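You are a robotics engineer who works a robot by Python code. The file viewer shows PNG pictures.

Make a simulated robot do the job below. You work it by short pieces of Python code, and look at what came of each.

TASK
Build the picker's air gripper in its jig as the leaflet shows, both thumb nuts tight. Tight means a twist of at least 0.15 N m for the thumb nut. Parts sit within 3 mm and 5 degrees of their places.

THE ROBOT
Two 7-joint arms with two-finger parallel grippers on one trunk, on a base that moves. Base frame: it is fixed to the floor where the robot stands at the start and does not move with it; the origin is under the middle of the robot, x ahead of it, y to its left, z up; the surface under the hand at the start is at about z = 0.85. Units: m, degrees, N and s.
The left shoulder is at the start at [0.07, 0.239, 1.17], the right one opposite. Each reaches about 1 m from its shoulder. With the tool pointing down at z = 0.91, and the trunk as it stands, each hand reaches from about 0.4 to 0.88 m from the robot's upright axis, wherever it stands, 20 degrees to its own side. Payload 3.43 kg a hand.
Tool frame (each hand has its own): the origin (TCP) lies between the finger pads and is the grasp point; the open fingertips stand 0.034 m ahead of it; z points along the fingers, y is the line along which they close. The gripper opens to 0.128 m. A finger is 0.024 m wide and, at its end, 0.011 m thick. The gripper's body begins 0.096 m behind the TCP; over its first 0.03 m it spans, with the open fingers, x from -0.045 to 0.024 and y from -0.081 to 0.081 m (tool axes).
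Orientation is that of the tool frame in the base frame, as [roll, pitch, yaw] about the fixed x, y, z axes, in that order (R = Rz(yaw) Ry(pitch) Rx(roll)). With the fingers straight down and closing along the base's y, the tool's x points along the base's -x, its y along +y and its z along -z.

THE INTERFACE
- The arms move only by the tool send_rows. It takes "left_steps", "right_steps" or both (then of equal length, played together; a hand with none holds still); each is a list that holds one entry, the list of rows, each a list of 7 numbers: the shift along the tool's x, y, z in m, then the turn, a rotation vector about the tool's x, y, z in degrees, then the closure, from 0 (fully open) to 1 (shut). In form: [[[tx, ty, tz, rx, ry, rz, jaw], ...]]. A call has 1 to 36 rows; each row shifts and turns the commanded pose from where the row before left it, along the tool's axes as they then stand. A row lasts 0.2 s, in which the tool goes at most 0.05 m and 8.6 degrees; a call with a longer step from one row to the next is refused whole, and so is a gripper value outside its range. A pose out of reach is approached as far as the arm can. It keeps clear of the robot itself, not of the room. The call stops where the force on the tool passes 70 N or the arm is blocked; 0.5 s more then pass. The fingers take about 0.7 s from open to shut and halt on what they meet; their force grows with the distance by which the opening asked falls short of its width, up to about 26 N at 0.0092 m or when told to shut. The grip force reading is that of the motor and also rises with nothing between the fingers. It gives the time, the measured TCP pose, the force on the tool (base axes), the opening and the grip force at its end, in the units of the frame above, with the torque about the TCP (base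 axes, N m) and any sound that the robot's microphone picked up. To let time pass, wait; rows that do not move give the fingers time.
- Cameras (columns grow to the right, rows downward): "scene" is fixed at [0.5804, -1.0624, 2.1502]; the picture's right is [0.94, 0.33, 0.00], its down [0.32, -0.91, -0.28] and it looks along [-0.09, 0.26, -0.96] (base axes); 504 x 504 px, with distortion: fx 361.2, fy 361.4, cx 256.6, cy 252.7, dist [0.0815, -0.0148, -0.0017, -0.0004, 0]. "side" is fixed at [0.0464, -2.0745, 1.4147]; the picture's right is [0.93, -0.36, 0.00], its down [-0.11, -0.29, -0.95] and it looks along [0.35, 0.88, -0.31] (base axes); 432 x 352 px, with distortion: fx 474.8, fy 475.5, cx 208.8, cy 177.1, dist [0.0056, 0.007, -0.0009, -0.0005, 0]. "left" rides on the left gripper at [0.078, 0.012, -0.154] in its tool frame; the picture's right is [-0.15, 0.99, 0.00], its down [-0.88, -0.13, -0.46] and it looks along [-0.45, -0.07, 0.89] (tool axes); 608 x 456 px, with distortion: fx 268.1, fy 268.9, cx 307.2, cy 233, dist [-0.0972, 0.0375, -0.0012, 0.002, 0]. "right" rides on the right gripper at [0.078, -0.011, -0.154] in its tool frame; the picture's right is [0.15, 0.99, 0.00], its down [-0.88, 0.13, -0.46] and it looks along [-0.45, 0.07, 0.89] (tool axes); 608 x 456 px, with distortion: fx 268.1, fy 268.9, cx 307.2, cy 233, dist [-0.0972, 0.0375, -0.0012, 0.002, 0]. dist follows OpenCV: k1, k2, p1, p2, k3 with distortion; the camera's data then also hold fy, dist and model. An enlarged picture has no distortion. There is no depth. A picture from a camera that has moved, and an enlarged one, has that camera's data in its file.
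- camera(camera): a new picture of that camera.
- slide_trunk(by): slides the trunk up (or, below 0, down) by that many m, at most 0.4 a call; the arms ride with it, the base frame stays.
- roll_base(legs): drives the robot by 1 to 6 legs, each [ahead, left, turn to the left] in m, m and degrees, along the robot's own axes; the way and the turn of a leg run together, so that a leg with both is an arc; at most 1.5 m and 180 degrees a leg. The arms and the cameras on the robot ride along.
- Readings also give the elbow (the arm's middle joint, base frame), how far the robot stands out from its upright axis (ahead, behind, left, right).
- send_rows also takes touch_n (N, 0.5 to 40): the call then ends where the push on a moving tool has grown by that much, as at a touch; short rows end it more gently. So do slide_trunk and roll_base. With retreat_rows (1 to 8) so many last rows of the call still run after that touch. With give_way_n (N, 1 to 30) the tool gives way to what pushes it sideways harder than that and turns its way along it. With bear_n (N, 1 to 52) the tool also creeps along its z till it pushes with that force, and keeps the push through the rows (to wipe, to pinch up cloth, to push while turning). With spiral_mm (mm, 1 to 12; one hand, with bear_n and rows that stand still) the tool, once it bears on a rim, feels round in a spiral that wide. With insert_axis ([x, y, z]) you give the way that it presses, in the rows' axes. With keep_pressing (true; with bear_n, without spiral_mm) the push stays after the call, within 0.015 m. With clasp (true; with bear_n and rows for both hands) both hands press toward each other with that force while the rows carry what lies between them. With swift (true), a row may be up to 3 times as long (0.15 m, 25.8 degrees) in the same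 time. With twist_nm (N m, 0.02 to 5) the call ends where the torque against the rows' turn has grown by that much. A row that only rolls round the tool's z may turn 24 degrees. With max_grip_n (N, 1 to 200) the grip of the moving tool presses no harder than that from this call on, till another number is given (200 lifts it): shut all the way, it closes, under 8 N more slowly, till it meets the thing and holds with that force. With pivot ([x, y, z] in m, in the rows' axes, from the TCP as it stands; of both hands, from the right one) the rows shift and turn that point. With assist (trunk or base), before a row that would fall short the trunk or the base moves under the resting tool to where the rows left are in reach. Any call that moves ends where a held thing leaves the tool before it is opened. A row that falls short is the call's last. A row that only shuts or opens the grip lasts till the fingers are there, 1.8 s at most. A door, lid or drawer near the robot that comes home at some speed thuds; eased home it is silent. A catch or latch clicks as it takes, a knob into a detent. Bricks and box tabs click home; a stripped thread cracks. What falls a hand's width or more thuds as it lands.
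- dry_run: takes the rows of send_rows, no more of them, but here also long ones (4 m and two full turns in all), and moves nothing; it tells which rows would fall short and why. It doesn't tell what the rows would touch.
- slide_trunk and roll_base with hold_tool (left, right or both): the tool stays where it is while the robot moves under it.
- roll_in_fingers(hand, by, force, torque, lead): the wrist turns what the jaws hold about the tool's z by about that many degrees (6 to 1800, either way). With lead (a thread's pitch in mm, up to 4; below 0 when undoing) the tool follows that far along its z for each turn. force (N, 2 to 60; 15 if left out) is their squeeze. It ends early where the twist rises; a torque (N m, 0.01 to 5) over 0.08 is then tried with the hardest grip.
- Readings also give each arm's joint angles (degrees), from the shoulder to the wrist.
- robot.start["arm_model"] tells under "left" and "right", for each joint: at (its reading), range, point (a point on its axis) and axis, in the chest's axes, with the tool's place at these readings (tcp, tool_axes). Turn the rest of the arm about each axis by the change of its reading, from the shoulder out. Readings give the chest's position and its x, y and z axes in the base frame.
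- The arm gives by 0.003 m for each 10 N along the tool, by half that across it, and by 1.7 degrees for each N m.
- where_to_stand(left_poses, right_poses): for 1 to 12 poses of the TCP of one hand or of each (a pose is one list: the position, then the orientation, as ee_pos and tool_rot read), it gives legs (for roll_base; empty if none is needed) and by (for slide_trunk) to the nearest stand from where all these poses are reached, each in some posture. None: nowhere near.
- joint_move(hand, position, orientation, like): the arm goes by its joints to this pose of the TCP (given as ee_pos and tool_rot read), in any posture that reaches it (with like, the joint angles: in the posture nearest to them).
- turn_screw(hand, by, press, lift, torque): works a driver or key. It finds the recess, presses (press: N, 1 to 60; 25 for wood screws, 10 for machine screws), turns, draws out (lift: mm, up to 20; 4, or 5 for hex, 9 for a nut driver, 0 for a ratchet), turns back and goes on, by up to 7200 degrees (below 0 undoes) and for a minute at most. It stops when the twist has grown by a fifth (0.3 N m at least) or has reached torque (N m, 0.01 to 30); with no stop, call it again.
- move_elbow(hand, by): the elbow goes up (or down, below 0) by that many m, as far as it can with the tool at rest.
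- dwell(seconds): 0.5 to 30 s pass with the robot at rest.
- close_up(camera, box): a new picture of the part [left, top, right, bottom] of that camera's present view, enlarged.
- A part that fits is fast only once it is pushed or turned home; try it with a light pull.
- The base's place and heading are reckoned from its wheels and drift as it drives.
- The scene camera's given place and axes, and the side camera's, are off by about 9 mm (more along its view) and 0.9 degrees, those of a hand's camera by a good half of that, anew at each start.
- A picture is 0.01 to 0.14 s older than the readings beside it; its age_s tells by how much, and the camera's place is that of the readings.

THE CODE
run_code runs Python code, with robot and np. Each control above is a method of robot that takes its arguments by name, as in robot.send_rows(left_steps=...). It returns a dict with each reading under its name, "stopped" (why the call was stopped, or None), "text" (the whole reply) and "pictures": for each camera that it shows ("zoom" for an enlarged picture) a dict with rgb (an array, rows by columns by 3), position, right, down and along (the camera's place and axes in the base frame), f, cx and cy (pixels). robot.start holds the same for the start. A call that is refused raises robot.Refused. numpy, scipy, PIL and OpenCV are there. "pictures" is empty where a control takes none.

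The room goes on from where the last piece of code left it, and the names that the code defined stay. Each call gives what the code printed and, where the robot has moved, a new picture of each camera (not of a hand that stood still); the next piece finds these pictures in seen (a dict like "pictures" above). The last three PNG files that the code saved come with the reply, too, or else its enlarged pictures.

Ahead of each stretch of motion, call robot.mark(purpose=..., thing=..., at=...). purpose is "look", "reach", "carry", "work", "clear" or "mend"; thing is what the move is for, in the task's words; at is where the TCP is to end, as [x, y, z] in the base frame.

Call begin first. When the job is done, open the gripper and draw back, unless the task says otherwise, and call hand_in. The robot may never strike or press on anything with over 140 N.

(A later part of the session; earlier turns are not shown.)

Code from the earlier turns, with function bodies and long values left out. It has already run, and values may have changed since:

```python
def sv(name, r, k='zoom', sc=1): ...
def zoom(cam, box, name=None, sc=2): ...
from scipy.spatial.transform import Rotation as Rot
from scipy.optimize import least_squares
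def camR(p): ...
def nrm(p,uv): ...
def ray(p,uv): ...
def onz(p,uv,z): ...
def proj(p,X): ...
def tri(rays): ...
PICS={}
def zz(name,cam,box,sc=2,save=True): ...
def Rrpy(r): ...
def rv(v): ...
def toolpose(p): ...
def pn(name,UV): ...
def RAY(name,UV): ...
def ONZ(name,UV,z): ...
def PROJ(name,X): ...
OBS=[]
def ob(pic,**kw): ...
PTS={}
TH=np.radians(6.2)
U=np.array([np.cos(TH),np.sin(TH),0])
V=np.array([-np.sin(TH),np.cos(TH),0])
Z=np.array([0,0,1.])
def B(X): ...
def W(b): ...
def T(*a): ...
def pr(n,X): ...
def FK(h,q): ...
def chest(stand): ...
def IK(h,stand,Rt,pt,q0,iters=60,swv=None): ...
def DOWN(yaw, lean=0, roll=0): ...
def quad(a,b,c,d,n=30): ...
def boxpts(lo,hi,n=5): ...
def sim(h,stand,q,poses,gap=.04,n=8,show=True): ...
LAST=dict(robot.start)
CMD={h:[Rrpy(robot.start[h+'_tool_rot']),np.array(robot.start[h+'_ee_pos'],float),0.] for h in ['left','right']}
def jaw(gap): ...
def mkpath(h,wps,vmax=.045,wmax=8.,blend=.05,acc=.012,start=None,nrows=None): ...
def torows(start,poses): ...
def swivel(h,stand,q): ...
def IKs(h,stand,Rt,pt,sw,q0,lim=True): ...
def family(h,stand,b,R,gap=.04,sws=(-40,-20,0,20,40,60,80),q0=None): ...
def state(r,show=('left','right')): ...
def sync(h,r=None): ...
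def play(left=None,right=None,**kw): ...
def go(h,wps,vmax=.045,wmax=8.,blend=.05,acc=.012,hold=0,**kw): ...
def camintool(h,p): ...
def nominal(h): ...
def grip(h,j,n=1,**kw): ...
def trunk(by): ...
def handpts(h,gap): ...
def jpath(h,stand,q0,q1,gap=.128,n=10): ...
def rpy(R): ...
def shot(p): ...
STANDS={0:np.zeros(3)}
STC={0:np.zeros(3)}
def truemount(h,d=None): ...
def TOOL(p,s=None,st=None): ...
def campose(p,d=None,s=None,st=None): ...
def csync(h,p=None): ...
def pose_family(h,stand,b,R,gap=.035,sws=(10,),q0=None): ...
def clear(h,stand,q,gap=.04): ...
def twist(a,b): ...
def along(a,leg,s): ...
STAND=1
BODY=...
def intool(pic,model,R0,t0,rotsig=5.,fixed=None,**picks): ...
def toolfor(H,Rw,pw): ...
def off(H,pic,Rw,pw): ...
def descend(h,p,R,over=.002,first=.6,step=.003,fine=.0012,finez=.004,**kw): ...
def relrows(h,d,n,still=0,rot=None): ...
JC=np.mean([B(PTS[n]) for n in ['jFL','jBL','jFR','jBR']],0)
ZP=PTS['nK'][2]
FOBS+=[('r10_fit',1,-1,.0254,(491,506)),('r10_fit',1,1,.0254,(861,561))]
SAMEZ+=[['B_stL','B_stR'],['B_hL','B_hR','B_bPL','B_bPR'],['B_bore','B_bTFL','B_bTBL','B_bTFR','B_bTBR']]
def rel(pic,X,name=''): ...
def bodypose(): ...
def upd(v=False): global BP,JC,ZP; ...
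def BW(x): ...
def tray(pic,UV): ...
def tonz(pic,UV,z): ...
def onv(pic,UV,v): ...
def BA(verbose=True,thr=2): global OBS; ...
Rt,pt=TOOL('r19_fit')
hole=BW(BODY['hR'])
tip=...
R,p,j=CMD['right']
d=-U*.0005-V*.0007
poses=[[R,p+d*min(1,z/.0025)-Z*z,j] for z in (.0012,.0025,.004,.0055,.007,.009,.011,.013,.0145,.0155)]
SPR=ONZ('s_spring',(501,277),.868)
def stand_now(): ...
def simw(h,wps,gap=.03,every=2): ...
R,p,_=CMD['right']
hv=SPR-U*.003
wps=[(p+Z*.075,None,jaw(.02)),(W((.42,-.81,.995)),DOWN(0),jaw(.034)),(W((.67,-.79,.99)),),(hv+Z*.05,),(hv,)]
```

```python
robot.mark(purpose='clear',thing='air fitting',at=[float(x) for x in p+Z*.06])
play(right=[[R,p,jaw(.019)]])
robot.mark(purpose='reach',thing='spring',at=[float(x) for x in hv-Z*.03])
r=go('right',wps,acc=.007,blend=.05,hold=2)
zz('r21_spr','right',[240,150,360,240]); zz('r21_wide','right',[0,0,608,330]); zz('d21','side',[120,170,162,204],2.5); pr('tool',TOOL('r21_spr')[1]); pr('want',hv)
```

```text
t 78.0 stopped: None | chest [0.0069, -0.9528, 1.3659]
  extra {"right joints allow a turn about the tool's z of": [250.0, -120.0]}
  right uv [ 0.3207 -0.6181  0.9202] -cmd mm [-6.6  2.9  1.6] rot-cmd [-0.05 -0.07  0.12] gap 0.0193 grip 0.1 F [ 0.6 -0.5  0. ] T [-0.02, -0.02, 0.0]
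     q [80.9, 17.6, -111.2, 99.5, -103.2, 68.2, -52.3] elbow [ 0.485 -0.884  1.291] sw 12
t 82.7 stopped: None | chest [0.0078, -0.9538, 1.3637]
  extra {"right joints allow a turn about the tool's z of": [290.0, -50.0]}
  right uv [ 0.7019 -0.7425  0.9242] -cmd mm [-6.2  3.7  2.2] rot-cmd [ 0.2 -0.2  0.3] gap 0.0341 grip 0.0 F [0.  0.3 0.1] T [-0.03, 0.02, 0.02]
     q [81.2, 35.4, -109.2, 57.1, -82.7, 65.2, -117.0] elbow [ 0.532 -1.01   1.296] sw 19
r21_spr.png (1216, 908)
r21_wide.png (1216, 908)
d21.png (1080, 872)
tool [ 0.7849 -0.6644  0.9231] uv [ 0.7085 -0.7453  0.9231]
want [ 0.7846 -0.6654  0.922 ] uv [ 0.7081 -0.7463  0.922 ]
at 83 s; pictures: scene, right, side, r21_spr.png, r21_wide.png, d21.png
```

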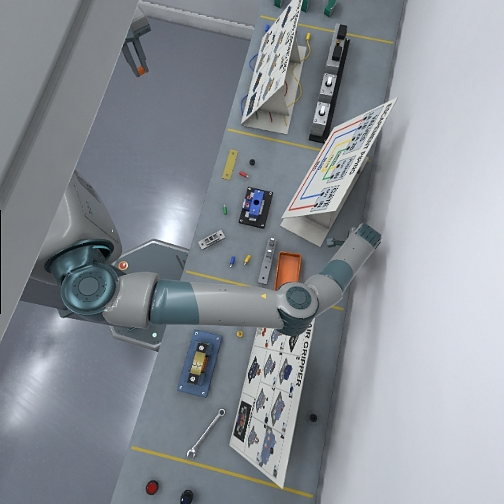

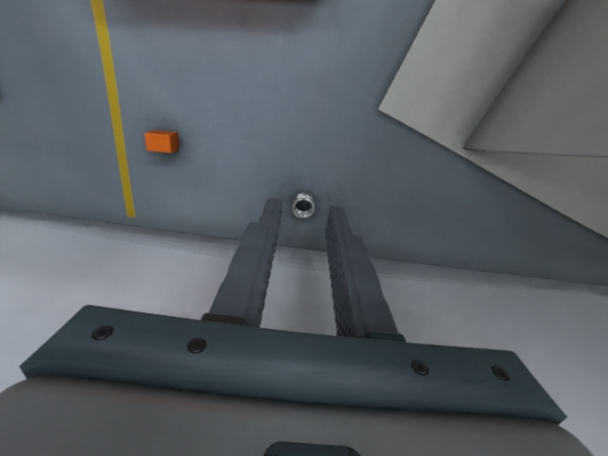

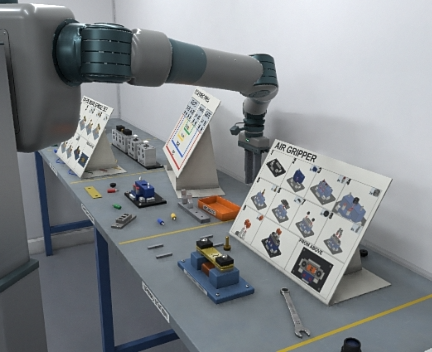

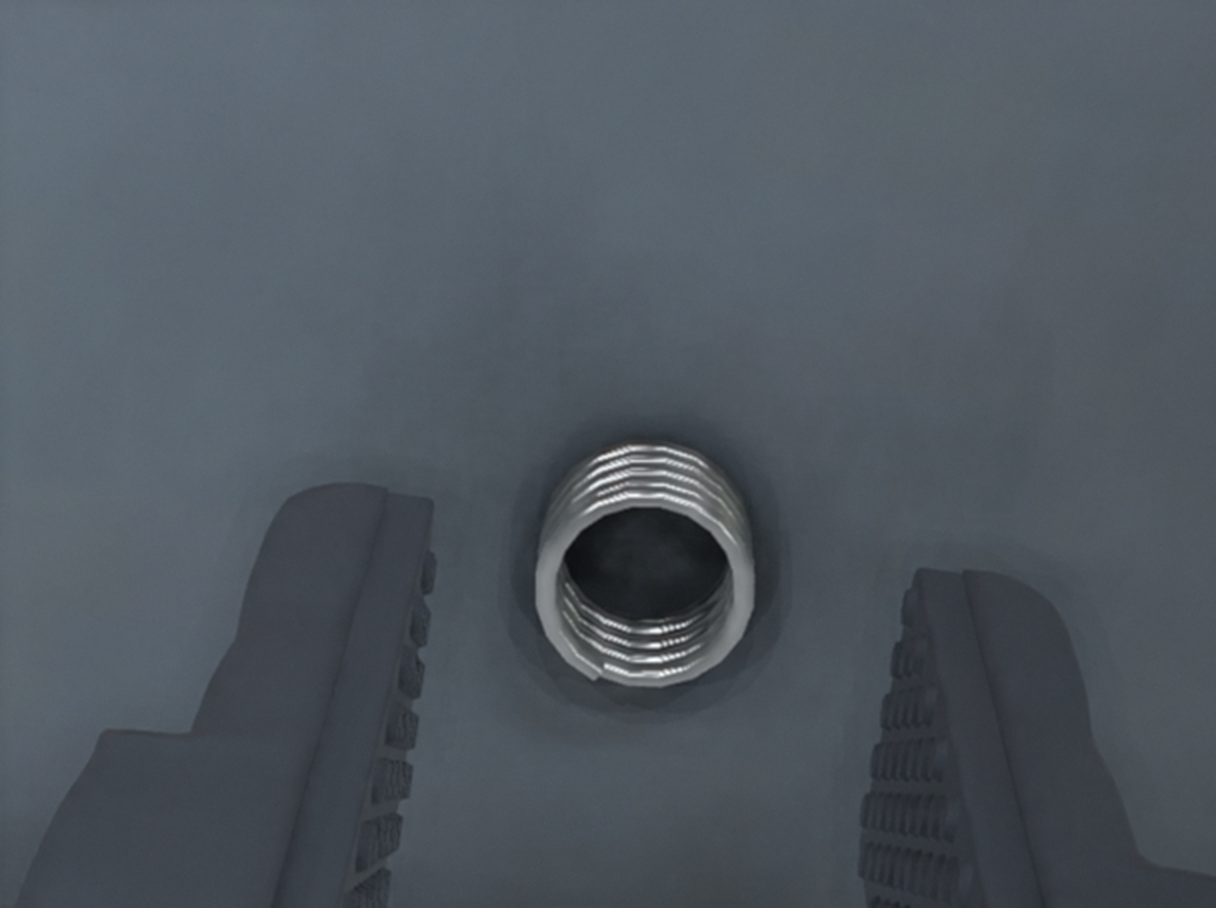

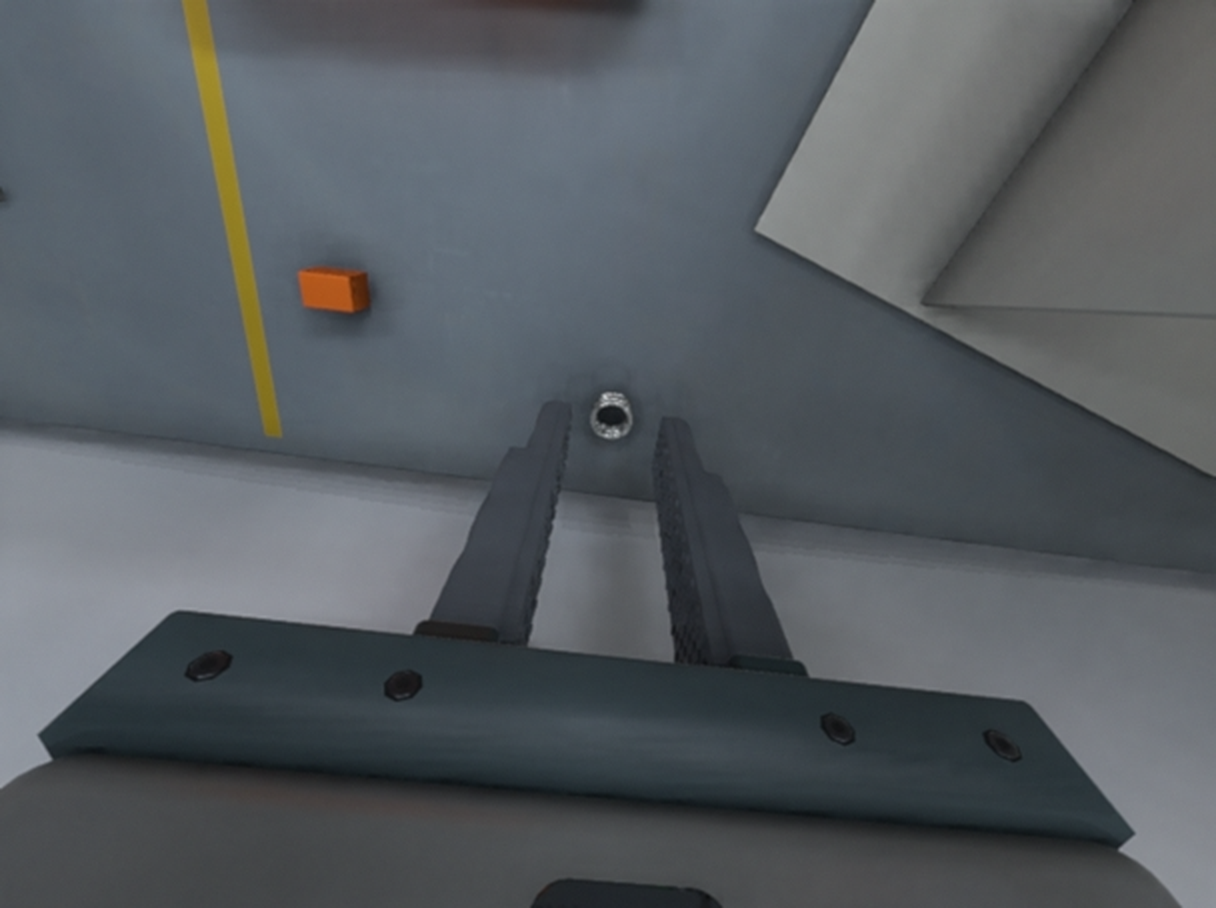

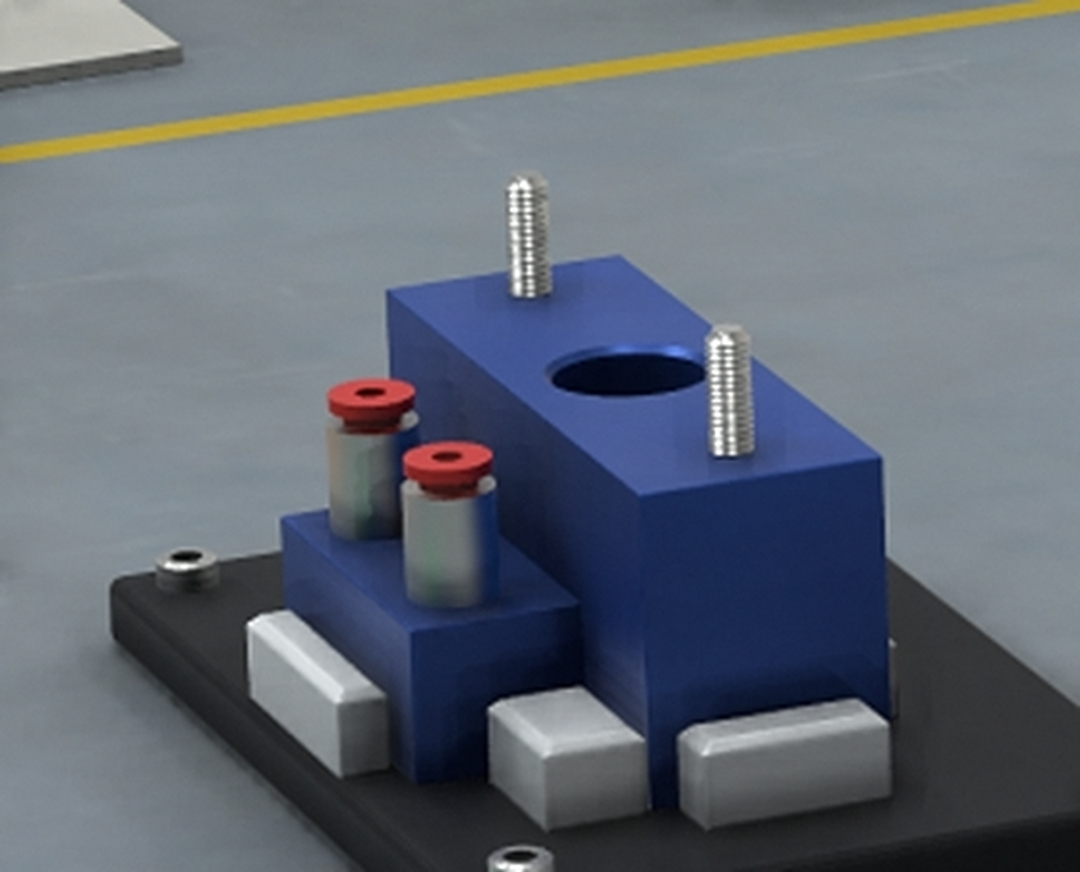

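```python
zz('r21_pad','right',[110,105,212,181])
OBS[:]=[o for o in OBS if o[1]!='spr']
ob('s_spring',spr=(501,277),escF=(247,84),yl2b=(523,830),p1A=(286,591),p1B=(334,596),p1C=(327,658),p1D=(278,653))
ob('r21_wide',escF=(755,231),yl2b=(273,436),p1A=(350,277),p1B=(353,314),p1C=(303,306),p1D=(299,272)); ob('r21_spr',spr=(645,589))
SAMEZ+=[['p1A','p1B','p1C','p1D'],['yl2','yl2b']]
FOBS+=[('r21_spr',1,-1,.0341,(434,499)),('r21_spr',1,1,.0341,(917,569))]
upd(True)
for n in ['spr','escF','yl2b','yl2','p1A','p1B','p1C','p1D']: print(n,B(PTS[n]))
rel('r21_spr',PTS['spr'])
ZT=.8505
for z in (.864,.867,.870):
    a,b,c,d=[ONZ('r21_spr',uv,z) for uv in [(536,580),(755,590),(645,687),(645,589)]]; fb=ONZ('r21_spr',(647,441),ZT+.0008)
    print(z,'dia',np.linalg.norm(a-b)*1000,'centre',B(d),'back',B(c-d)[0]*1000,'front bottom',B(fb-d)[0]*1000)
```

```text
r21_pad.png (1216, 908)
scene [ 7.5  6.9 11.1] [-0.98  0.58 -0.6 ] sd [2.4 2.2 2. ] [0.09 0.1  0.07]
side [10.9  0.3 -0.2] [0.7  0.31 0.14] sd [2.7 1.4 2.9] [0.04 0.07 0.09]
left [ 7.5  2.1 -5.7] [-0.01 -0.32 -0.01] sd [0.5 0.6 0.5] [0.15 0.13 0.08]
right [ 2.2 -4.8  1.7] [-0.38  0.01 -0.13] sd [0.3 0.4 0.5] [0.09 0.07 0.06]
fing [0.0118 0.0009 0.034 ] rms 0.49 it 3 stands {1: array([ 5.35,  1.16, -0.19])}
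  big d16 jFL [-0.7  2.5]
  big l3_full bTFL [-2.  -1.6]
  big l_val stL [0.9 2.3]
  big r10_wide B_bTBR [-2.   0.6]
  big r8_jig nD [-0.6  2.1]
  big s4 qB [ 0.1 -2.2]
fing res [ 0.1  0.3 -0.5  0.8  0.1  0.   0.4  1.   0.4  0.8  0.4 -1.3 -0.8  0.4 -0.3  0.4  0.7 -0.1 -0.3 -0.2 -1.  -0.6  0.9 -0.2  0.  -0.3  0.5 -0.   0.5
  0.2 -0.4 -0.4 -0.2 -0.6 -0.3 -0.2  0.3  0.7 -0.4 -0.4 -0.5  0.2  0.3 -0.3  0.4 -0.1  0.4  0.4  0.3 -0.1  0.5 -0.2]
body rel jig mm [0.8  0.42 0.11] yaw 0.05 rms 0.93
spr [ 0.712  -0.745   0.8633]
escF [ 0.6275 -0.6992  0.8493]
yl2b [ 0.7503 -0.9051  0.8499]
yl2 [ 0.1714 -0.9057  0.85  ]
p1A [ 0.6666 -0.8547  0.8661]
p1B [ 0.6805 -0.8535  0.8663]
p1C [ 0.6813 -0.8724  0.8664]
p1D [ 0.6677 -0.8735  0.8662]
 minus tool, uv mm [  3.57  -0.24 -59.96] tool tilt [ 0.26 -0.16  0.23]
0.864 dia 18.424369326499452 centre [ 0.7117 -0.7451  0.864 ] back 8.94423515938875 front bottom -8.527121375149353
0.867 dia 18.16029353652596 centre [ 0.7105 -0.7452  0.867 ] back 8.816037774524837 front bottom -7.3021335444296405
0.87 dia 17.896217746552466 centre [ 0.7092 -0.7454  0.87  ] back 8.687840389660813 front bottom -6.077145713710028
at 83 s; pictures: r21_pad.png
```

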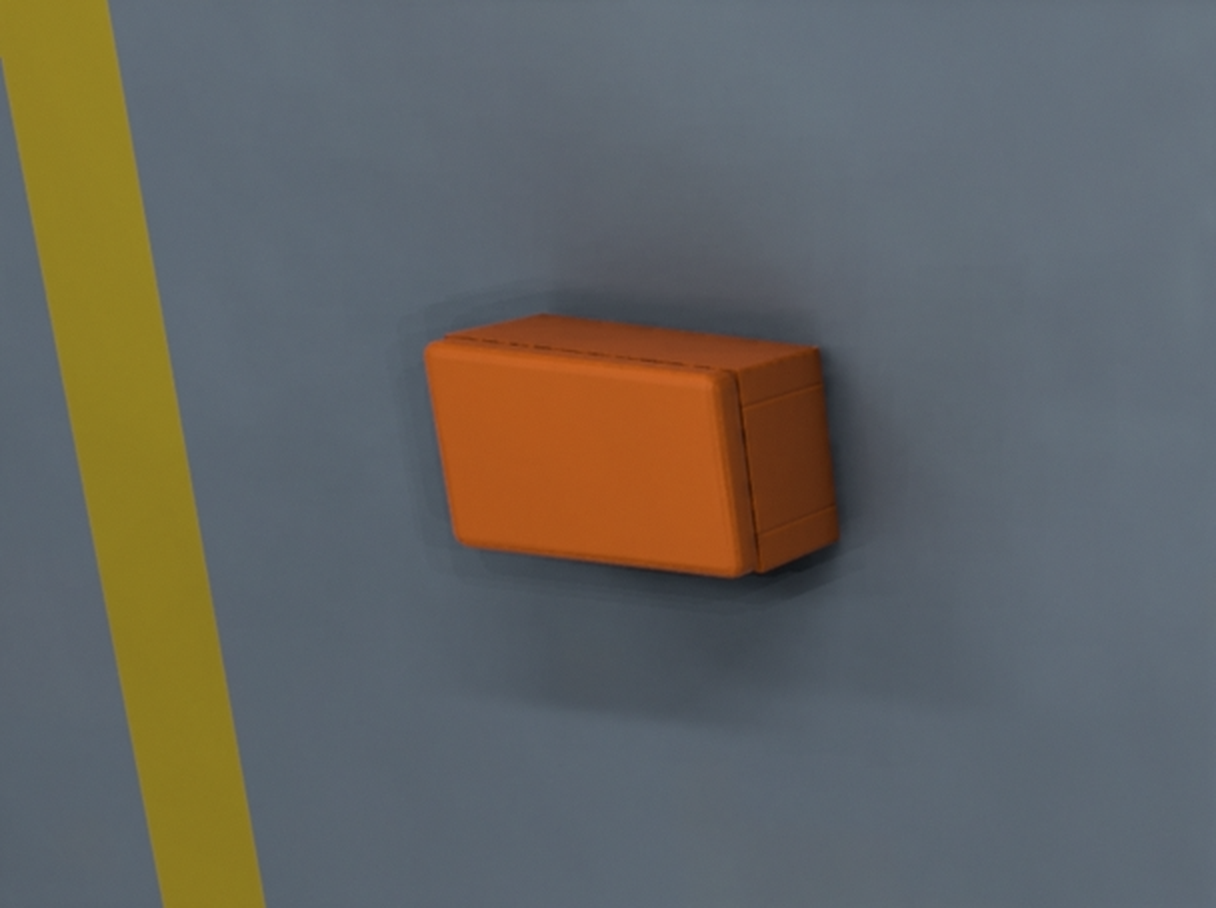

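```python
csync('right','r21_spr')
g=PTS['spr']-U*.002; g[2]=.8905
robot.mark(purpose='reach',thing='spring',at=[float(x) for x in g])
R,p,j=CMD['right']
r=go('right',[(np.r_[g[:2],p[2]-.012],None,jaw(.03)),(g,None,jaw(.027))],vmax=.008,acc=.003,blend=.008,hold=1)
zz('r22_spr','right',[240,165,360,255]); zz('r22_wide','right',[0,0,608,330],save=False); pr('tool',TOOL('r22_spr')[1]); pr('want',g)
sv('r22_wide.png',PICS['r22_wide'],sc=2)
```

```text
t 84.7 stopped: None | chest [0.0078, -0.9538, 1.3637]
  extra {"right joints allow a turn about the tool's z of": [300.0, -50.0]}
  right uv [ 0.7052 -0.7444  0.8893] -cmd mm [-4.7  0.6 -1.2] rot-cmd [-0.27  0.26  0.17] gap 0.0278 grip 0.1 F [ 1.  -0.3 -0.1] T [0.01, -0.02, 0.02]
     q [77.6, 33.1, -108.6, 51.7, -82.3, 63.5, -119.9] elbow [ 0.522 -0.995  1.272] sw 20
r22_spr.png (1216, 908)
tool [ 0.7867 -0.6649  0.8886] uv [ 0.7103 -0.7459  0.8886]
want [ 0.7863 -0.664   0.8905] uv [ 0.71   -0.745   0.8905]
r22_wide.png (1216, 908)
at 85 s; pictures: scene, right, side, r22_spr.png, r22_wide.png
```

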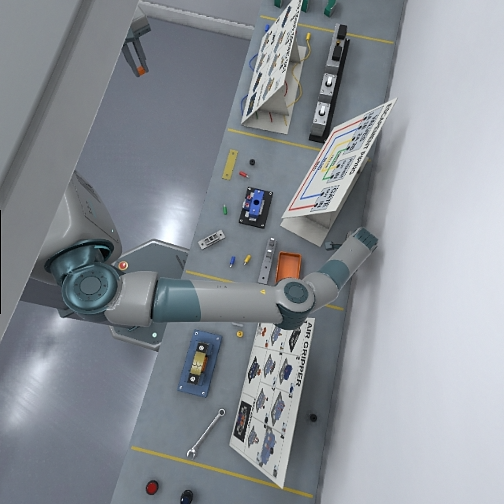

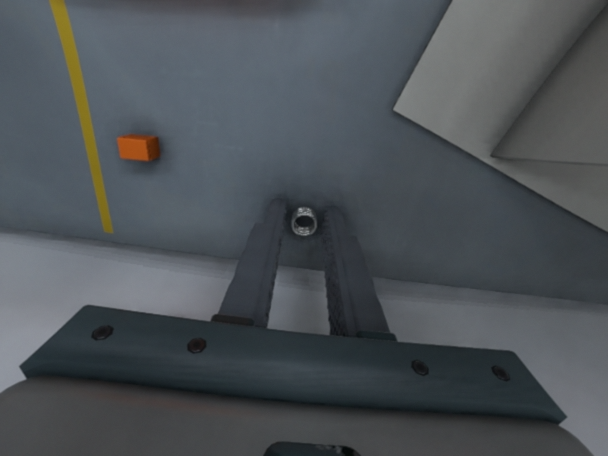

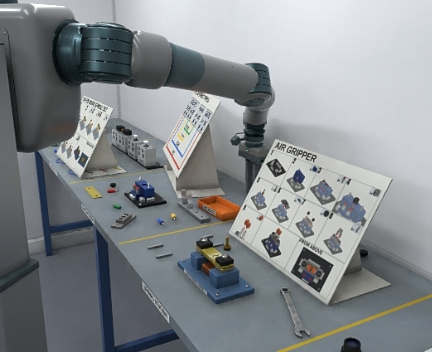

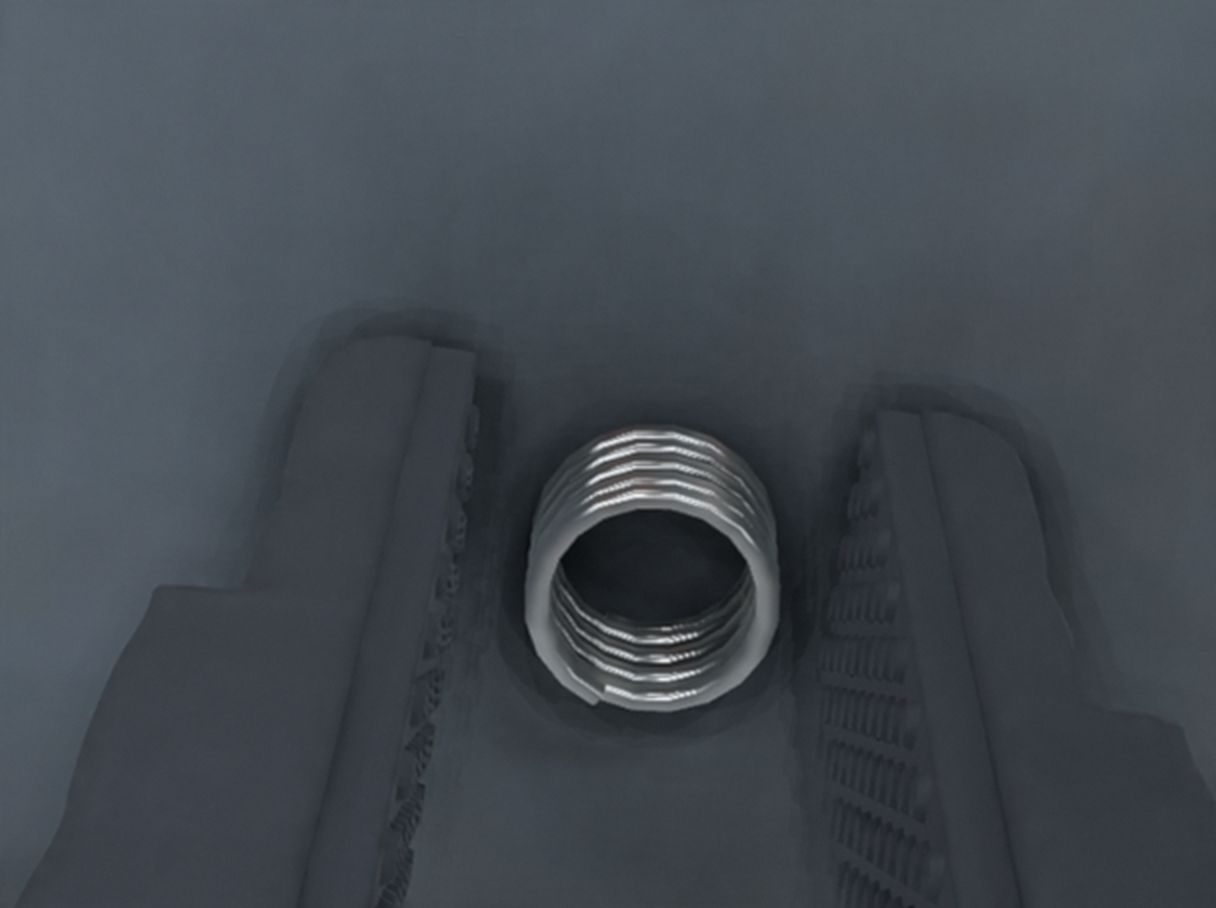

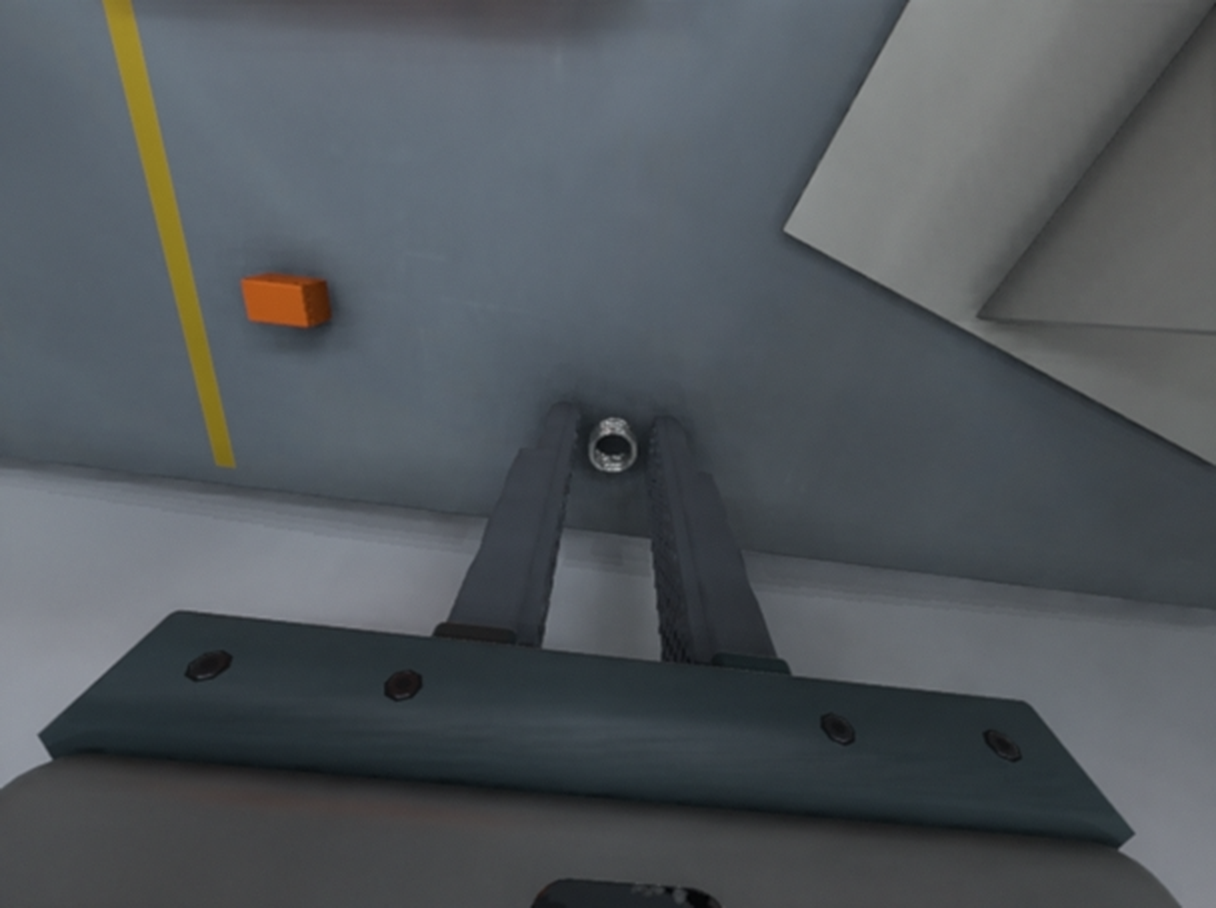

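```python
ob('r22_wide',escF=(784,231),yl2b=(226,467),p1A=(304,286),p1B=(309,328),p1C=(248,320),p1D=(241,280)); ob('r22_spr',spr=(652,601))
upd(); rel('r22_spr',PTS['spr']); print(B(TOOL('r22_spr')[1]),B(PTS['spr']),B(PTS['yl2b']))
r=grip('right',1.,max_grip_n=6)
zz('r23_spr','right',[240,165,360,255])
```

```text
body rel jig mm [0.8  0.42 0.12] yaw 0.05 rms 0.93
 minus tool, uv mm [  1.73   0.24 -24.83] tool tilt [-0.06  0.04  0.2 ]
[ 0.7101 -0.7455  0.8886] [ 0.7118 -0.7453  0.8637] [ 0.7503 -0.9052  0.85  ]
t 85.9 stopped: None | chest [0.0078, -0.9538, 1.3637]
  extra {"right joints allow a turn about the tool's z of": [300.0, -50.0]}
  right uv [ 0.7053 -0.7444  0.8891] -cmd mm [-4.6  0.6 -1.4] rot-cmd [-0.46  0.26  0.07] gap 0.0184 grip 5.7 F [-0.3  0.   0. ] T [-0.01, -0.01, 0.02]
     q [77.6, 33.0, -108.6, 51.5, -82.2, 63.7, -120.0] elbow [ 0.523 -0.995  1.274] sw 20
r23_spr.png (1216, 908)
at 86 s; pictures: scene, right, side, r23_spr.png
```

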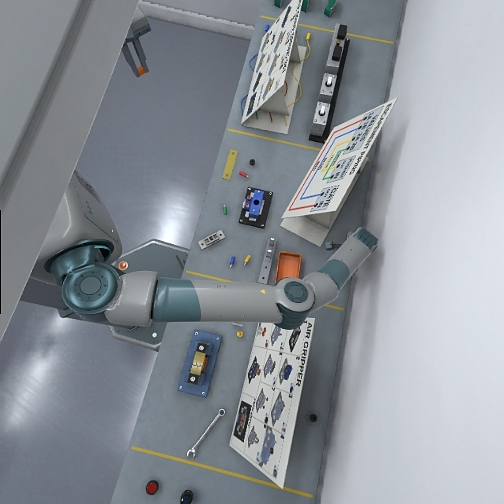

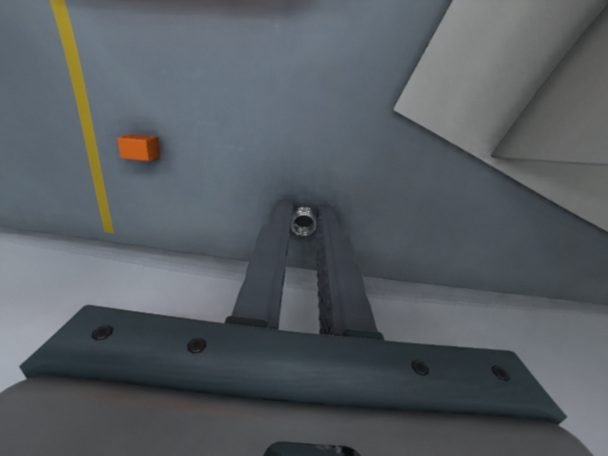

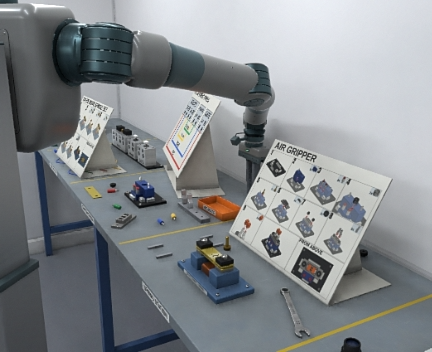

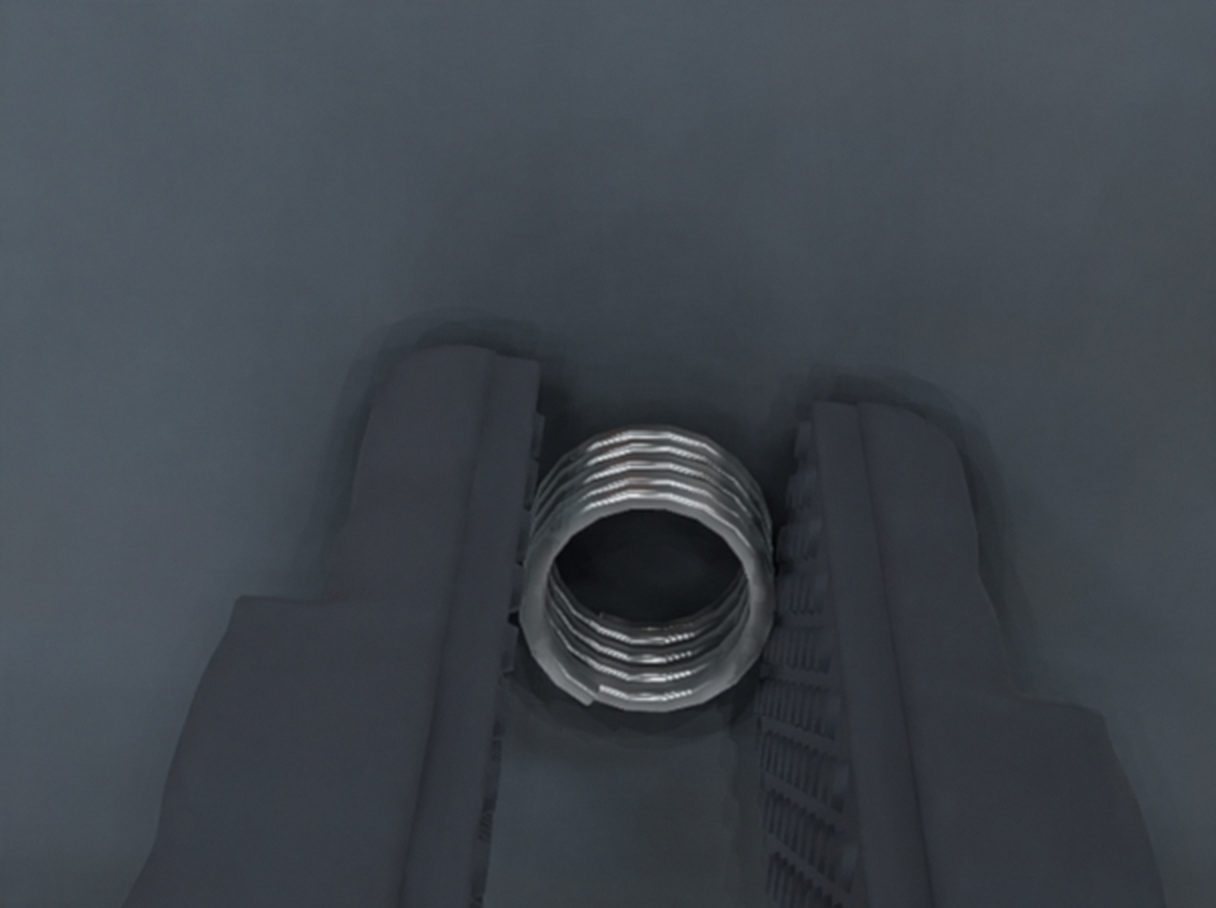

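```python
csync('right','r22_spr'); CMD['right'][2]=1.; p=CMD['right'][1]
bore=BW(BODY['bore']); hv=bore-U*.0017+Z*(.0386+.006)
robot.mark(purpose='carry',thing='spring',at=[float(x) for x in hv-Z*.009])
wps=[(p+Z*.075-U*.004,),(W((.66,-.795,.99)),DOWN(0)),(W((.42,-.80,1.0)),),(hv+Z*.06,),(hv,)]
simw('right',wps)
r=go('right',wps,acc=.007,blend=.05,hold=2)
zz('r24_spr','right',[240,150,360,240]); zz('r24_wide','right',[195,100,415,265]); zz('d24b','side',[133,176,153,192],2.5); pr('tool',TOOL('r24_spr')[1]); pr('want',hv)
```

```text
model offset [-2.2  2.6  6.7]
19 rows; worst ('wrist-wall', 0.013, array([ 0.71 , -0.746,  0.895])) err 0.000 end [  84.   19. -111.   96.  -98.   68.  -58.] [ 0.5  -0.89  1.31] {'hand-ESC': 0.093, 'fore-ESC': 0.146, 'wrist-ESC': 0.183}
t 90.6 stopped: None | chest [0.0079, -0.9526, 1.3646]
  extra {"right joints allow a turn about the tool's z of": [230.0, -110.0]}
  right uv [ 0.3525 -0.6024  0.949 ] -cmd mm [-6.1  2.8  1.4] rot-cmd [ 0.2 -0.  -0.1] gap 0.0184 grip 5.3 F [-0.  -0.1 -0.5] T [-0.04, 0.01, 0.0]
     q [84.3, 18.6, -110.3, 96.8, -98.9, 68.5, -57.1] elbow [ 0.491 -0.888  1.312] sw 14
r24_spr.png (1216, 908)
r24_wide.png (1216, 908)
d24b.png (1080, 872)
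tool [ 0.4227 -0.5613  0.9469] uv [ 0.3596 -0.6037  0.9469]
want [ 0.4219 -0.5629  0.9476] uv [ 0.3586 -0.6052  0.9476]
at 91 s; pictures: scene, right, side, r24_spr.png, r24_wide.png, d24b.png
```

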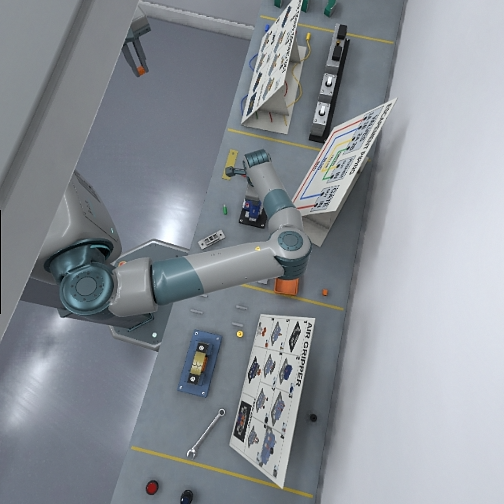

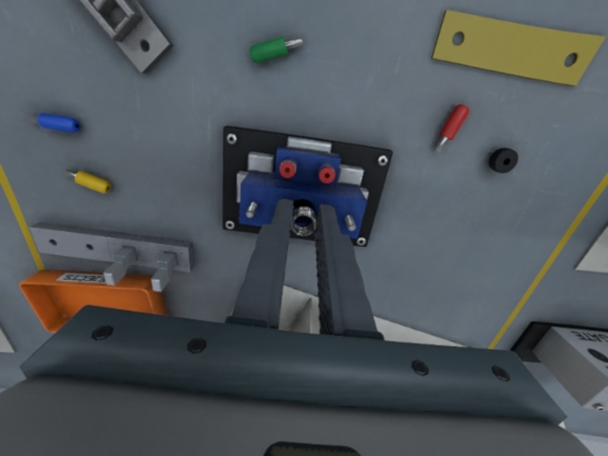

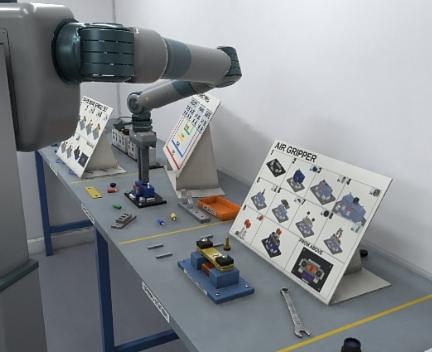

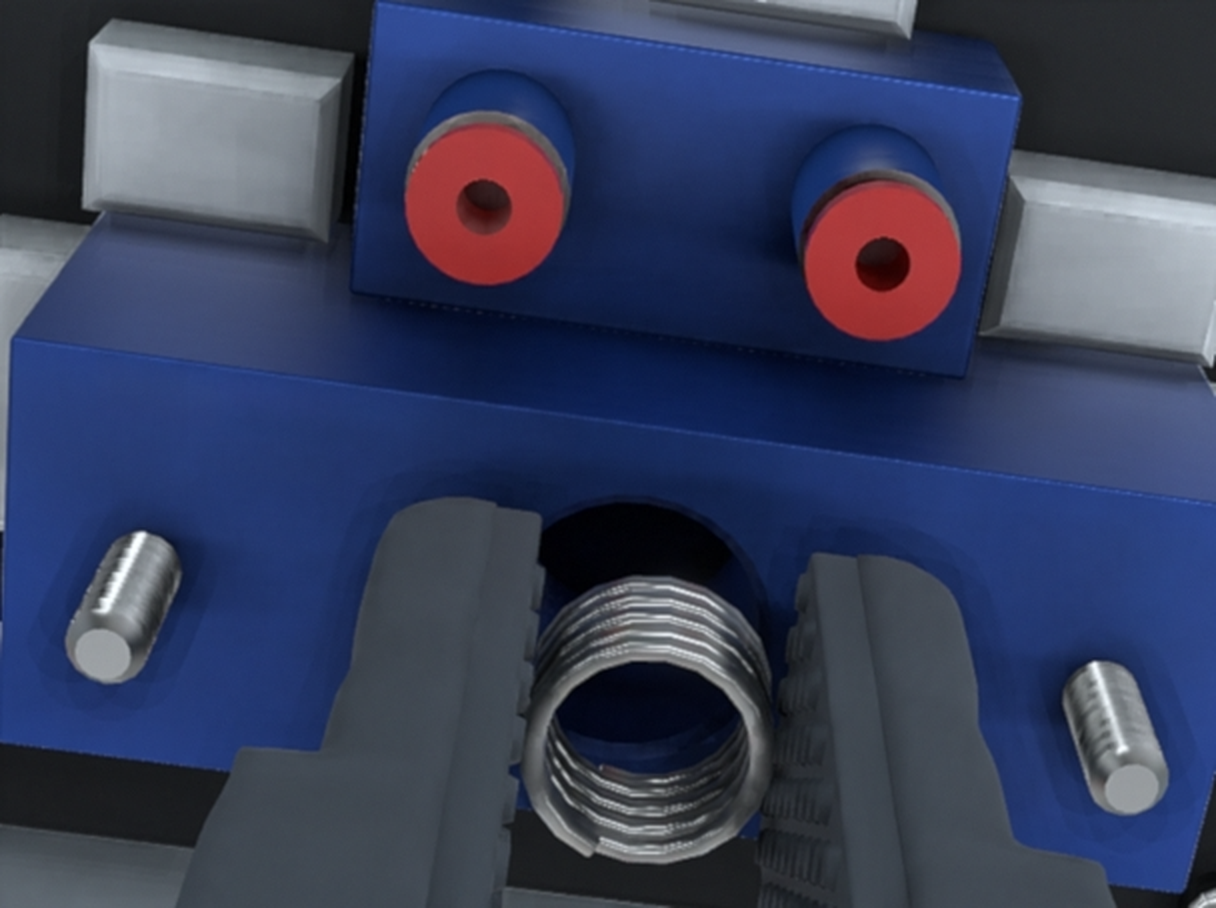

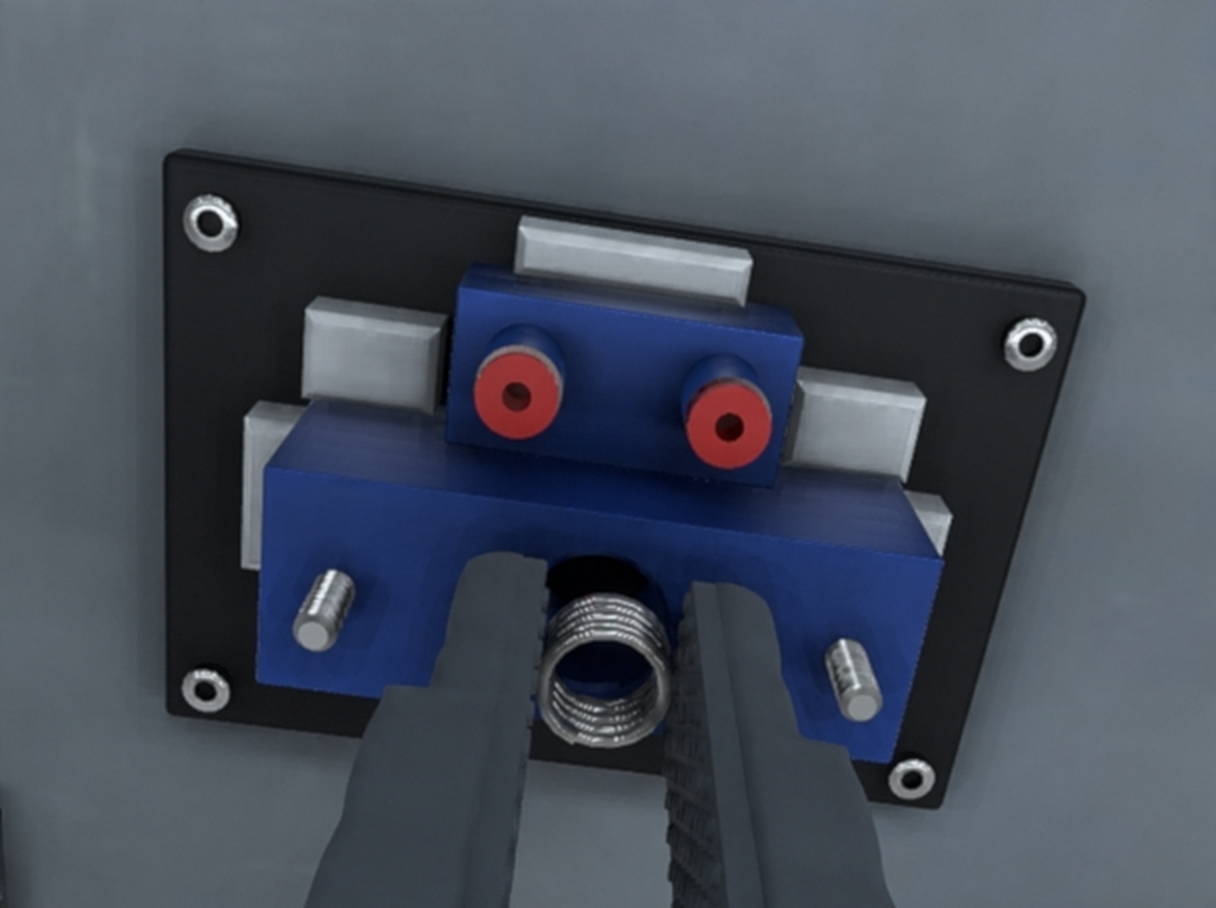

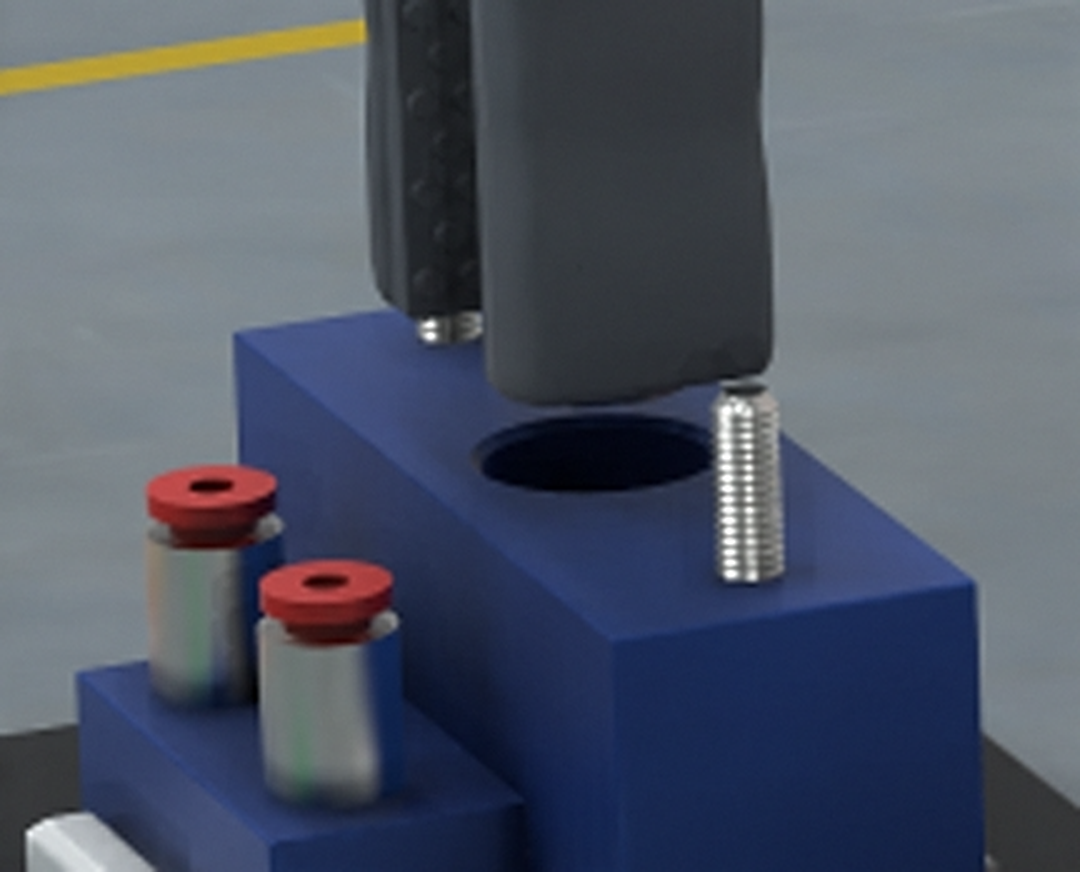

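```python
BODY['F_L']=(-31.1,15.0,40.4); BODY['F_R']=(-31.1,-15.0,40.4)
def bodyfit(**pics):
    global BP
    ob_=[(pc,k,pn(pc,uv)[:2]) for pc,d in pics.items() for k,uv in d.items()]; cps={pc:campose(PICS[pc]) for pc in pics}
    def f(x):
        out=[]
        for pc,k,n in ob_:
            R,t=cps[pc]; c=(W((x[0],x[1],x[2]))+rv(Z*(TH+x[3]))@np.array(BODY[k])/1000-t)@R; out+=list((c[:2]/c[2]-n)*PICS[pc]['f']*PICS[pc]['sc']/1.5)
        return np.r_[out,(x[0]-JC[0])/.001,(x[1]-JC[1])/.001,(x[2]-ZP)/.0004,x[3]/.01]
    s=least_squares(f,[JC[0],JC[1],ZP,0],x_scale=.001,loss='soft_l1',f_scale=2); print('body rel jig mm',((s.x[:3]-[JC[0],JC[1],ZP])*1000).round(2),'yaw %.2f'%np.degrees(s.x[3]),'rms %.2f'%np.sqrt(np.mean(s.fun**2)))
    BP=(rv(Z*(TH+s.x[3])),W(s.x[:3]))
def upd(v=False):
    global JC,ZP
    BA(v); JC=np.mean([B(PTS[n]) for n in ['jFL','jBL','jFR','jBR']],0); ZP=PTS['nK'][2]
ob('r24_wide',jFR=(210,222),jFL=(1030,344),jBR=(205,690),jBL=(911,778),nM=(318,296),nA=(302,398),nD=(905,482),nL=(259,401),nJ=(241,567),nE=(514,274),nF=(745,306))
upd()
bodyfit(r24_spr=dict(stR=(103,655),stL=(1131,789),F_R=(484,206),F_L=(883,264),bTFR=(13,338),bPL=(1022,97)),r24_wide=dict(bTFL=(943,560),bTBR=(256,681),bTBL=(891,762),bPR=(458,286)),d24b=dict(F_L=(211,485),F_R=(325,581),bTFL=(233,334),bTFR=(611,641),bTBR=(975,582),bPL=(76,674)))
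Rt,pt=TOOL('r24_spr'); bore=BW(BODY['bore'])
top=tonz('r24_spr',(648,753),.0248); bot=pt+Rt@(top+[0,0,.0138]); print(top*1000,'bottom-bore',B(bot-bore)*1000,'tilt',B(np.degrees(Rot.from_matrix(Rt@DOWN(0).T).as_rotvec())))
print(PROJ('r24_spr',bore),[PROJ('r24_spr',bore+U*s).round() for s in(-.011,-.01,.01,.011)],PROJ('r24_spr',bot-U*.0092))
```

```text
body rel jig mm [ 0.81  0.57 -0.02] yaw -0.04 rms 1.00
[-1.7691 -0.0654 24.8   ] bottom-bore [0.8053 1.959  6.6794] tilt [ 0.3244  0.0012 -0.2002]
[627.6246 628.4984] [array([647., 498.]), array([645., 510.]), array([611., 742.]), array([609., 753.])] [667.1589 565.0439]
at 91 s; pictures: none, as the robot has not moved
```

```python
csync('right','r24_spr')
r=play(right=relrows('right',-U*.0008-V*.0019-Z*.0045,4,1))
zz('r25_spr','right',[240,150,360,240]); zz('r25_wide','right',[195,100,415,265])
```

```text
t 92.0 stopped: None | chest [0.0079, -0.9526, 1.3646]
  extra {"right joints allow a turn about the tool's z of": [230.0, -110.0]}
  right uv [ 0.3517 -0.6059  0.9428] -cmd mm [-6.9 -0.8 -0.8] rot-cmd [-0.02 -0.    0.1 ] gap 0.0184 grip 5.4 F [ 0.7  0.1 -0.2] T [0.0, 0.02, 0.02]
     q [83.8, 18.7, -110.5, 97.0, -99.5, 68.2, -56.7] elbow [ 0.489 -0.889  1.312] sw 13
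r25_spr.png (1216, 908)
r25_wide.png (1216, 908)
at 92 s; pictures: scene, right, side, r25_spr.png, r25_wide.png
```

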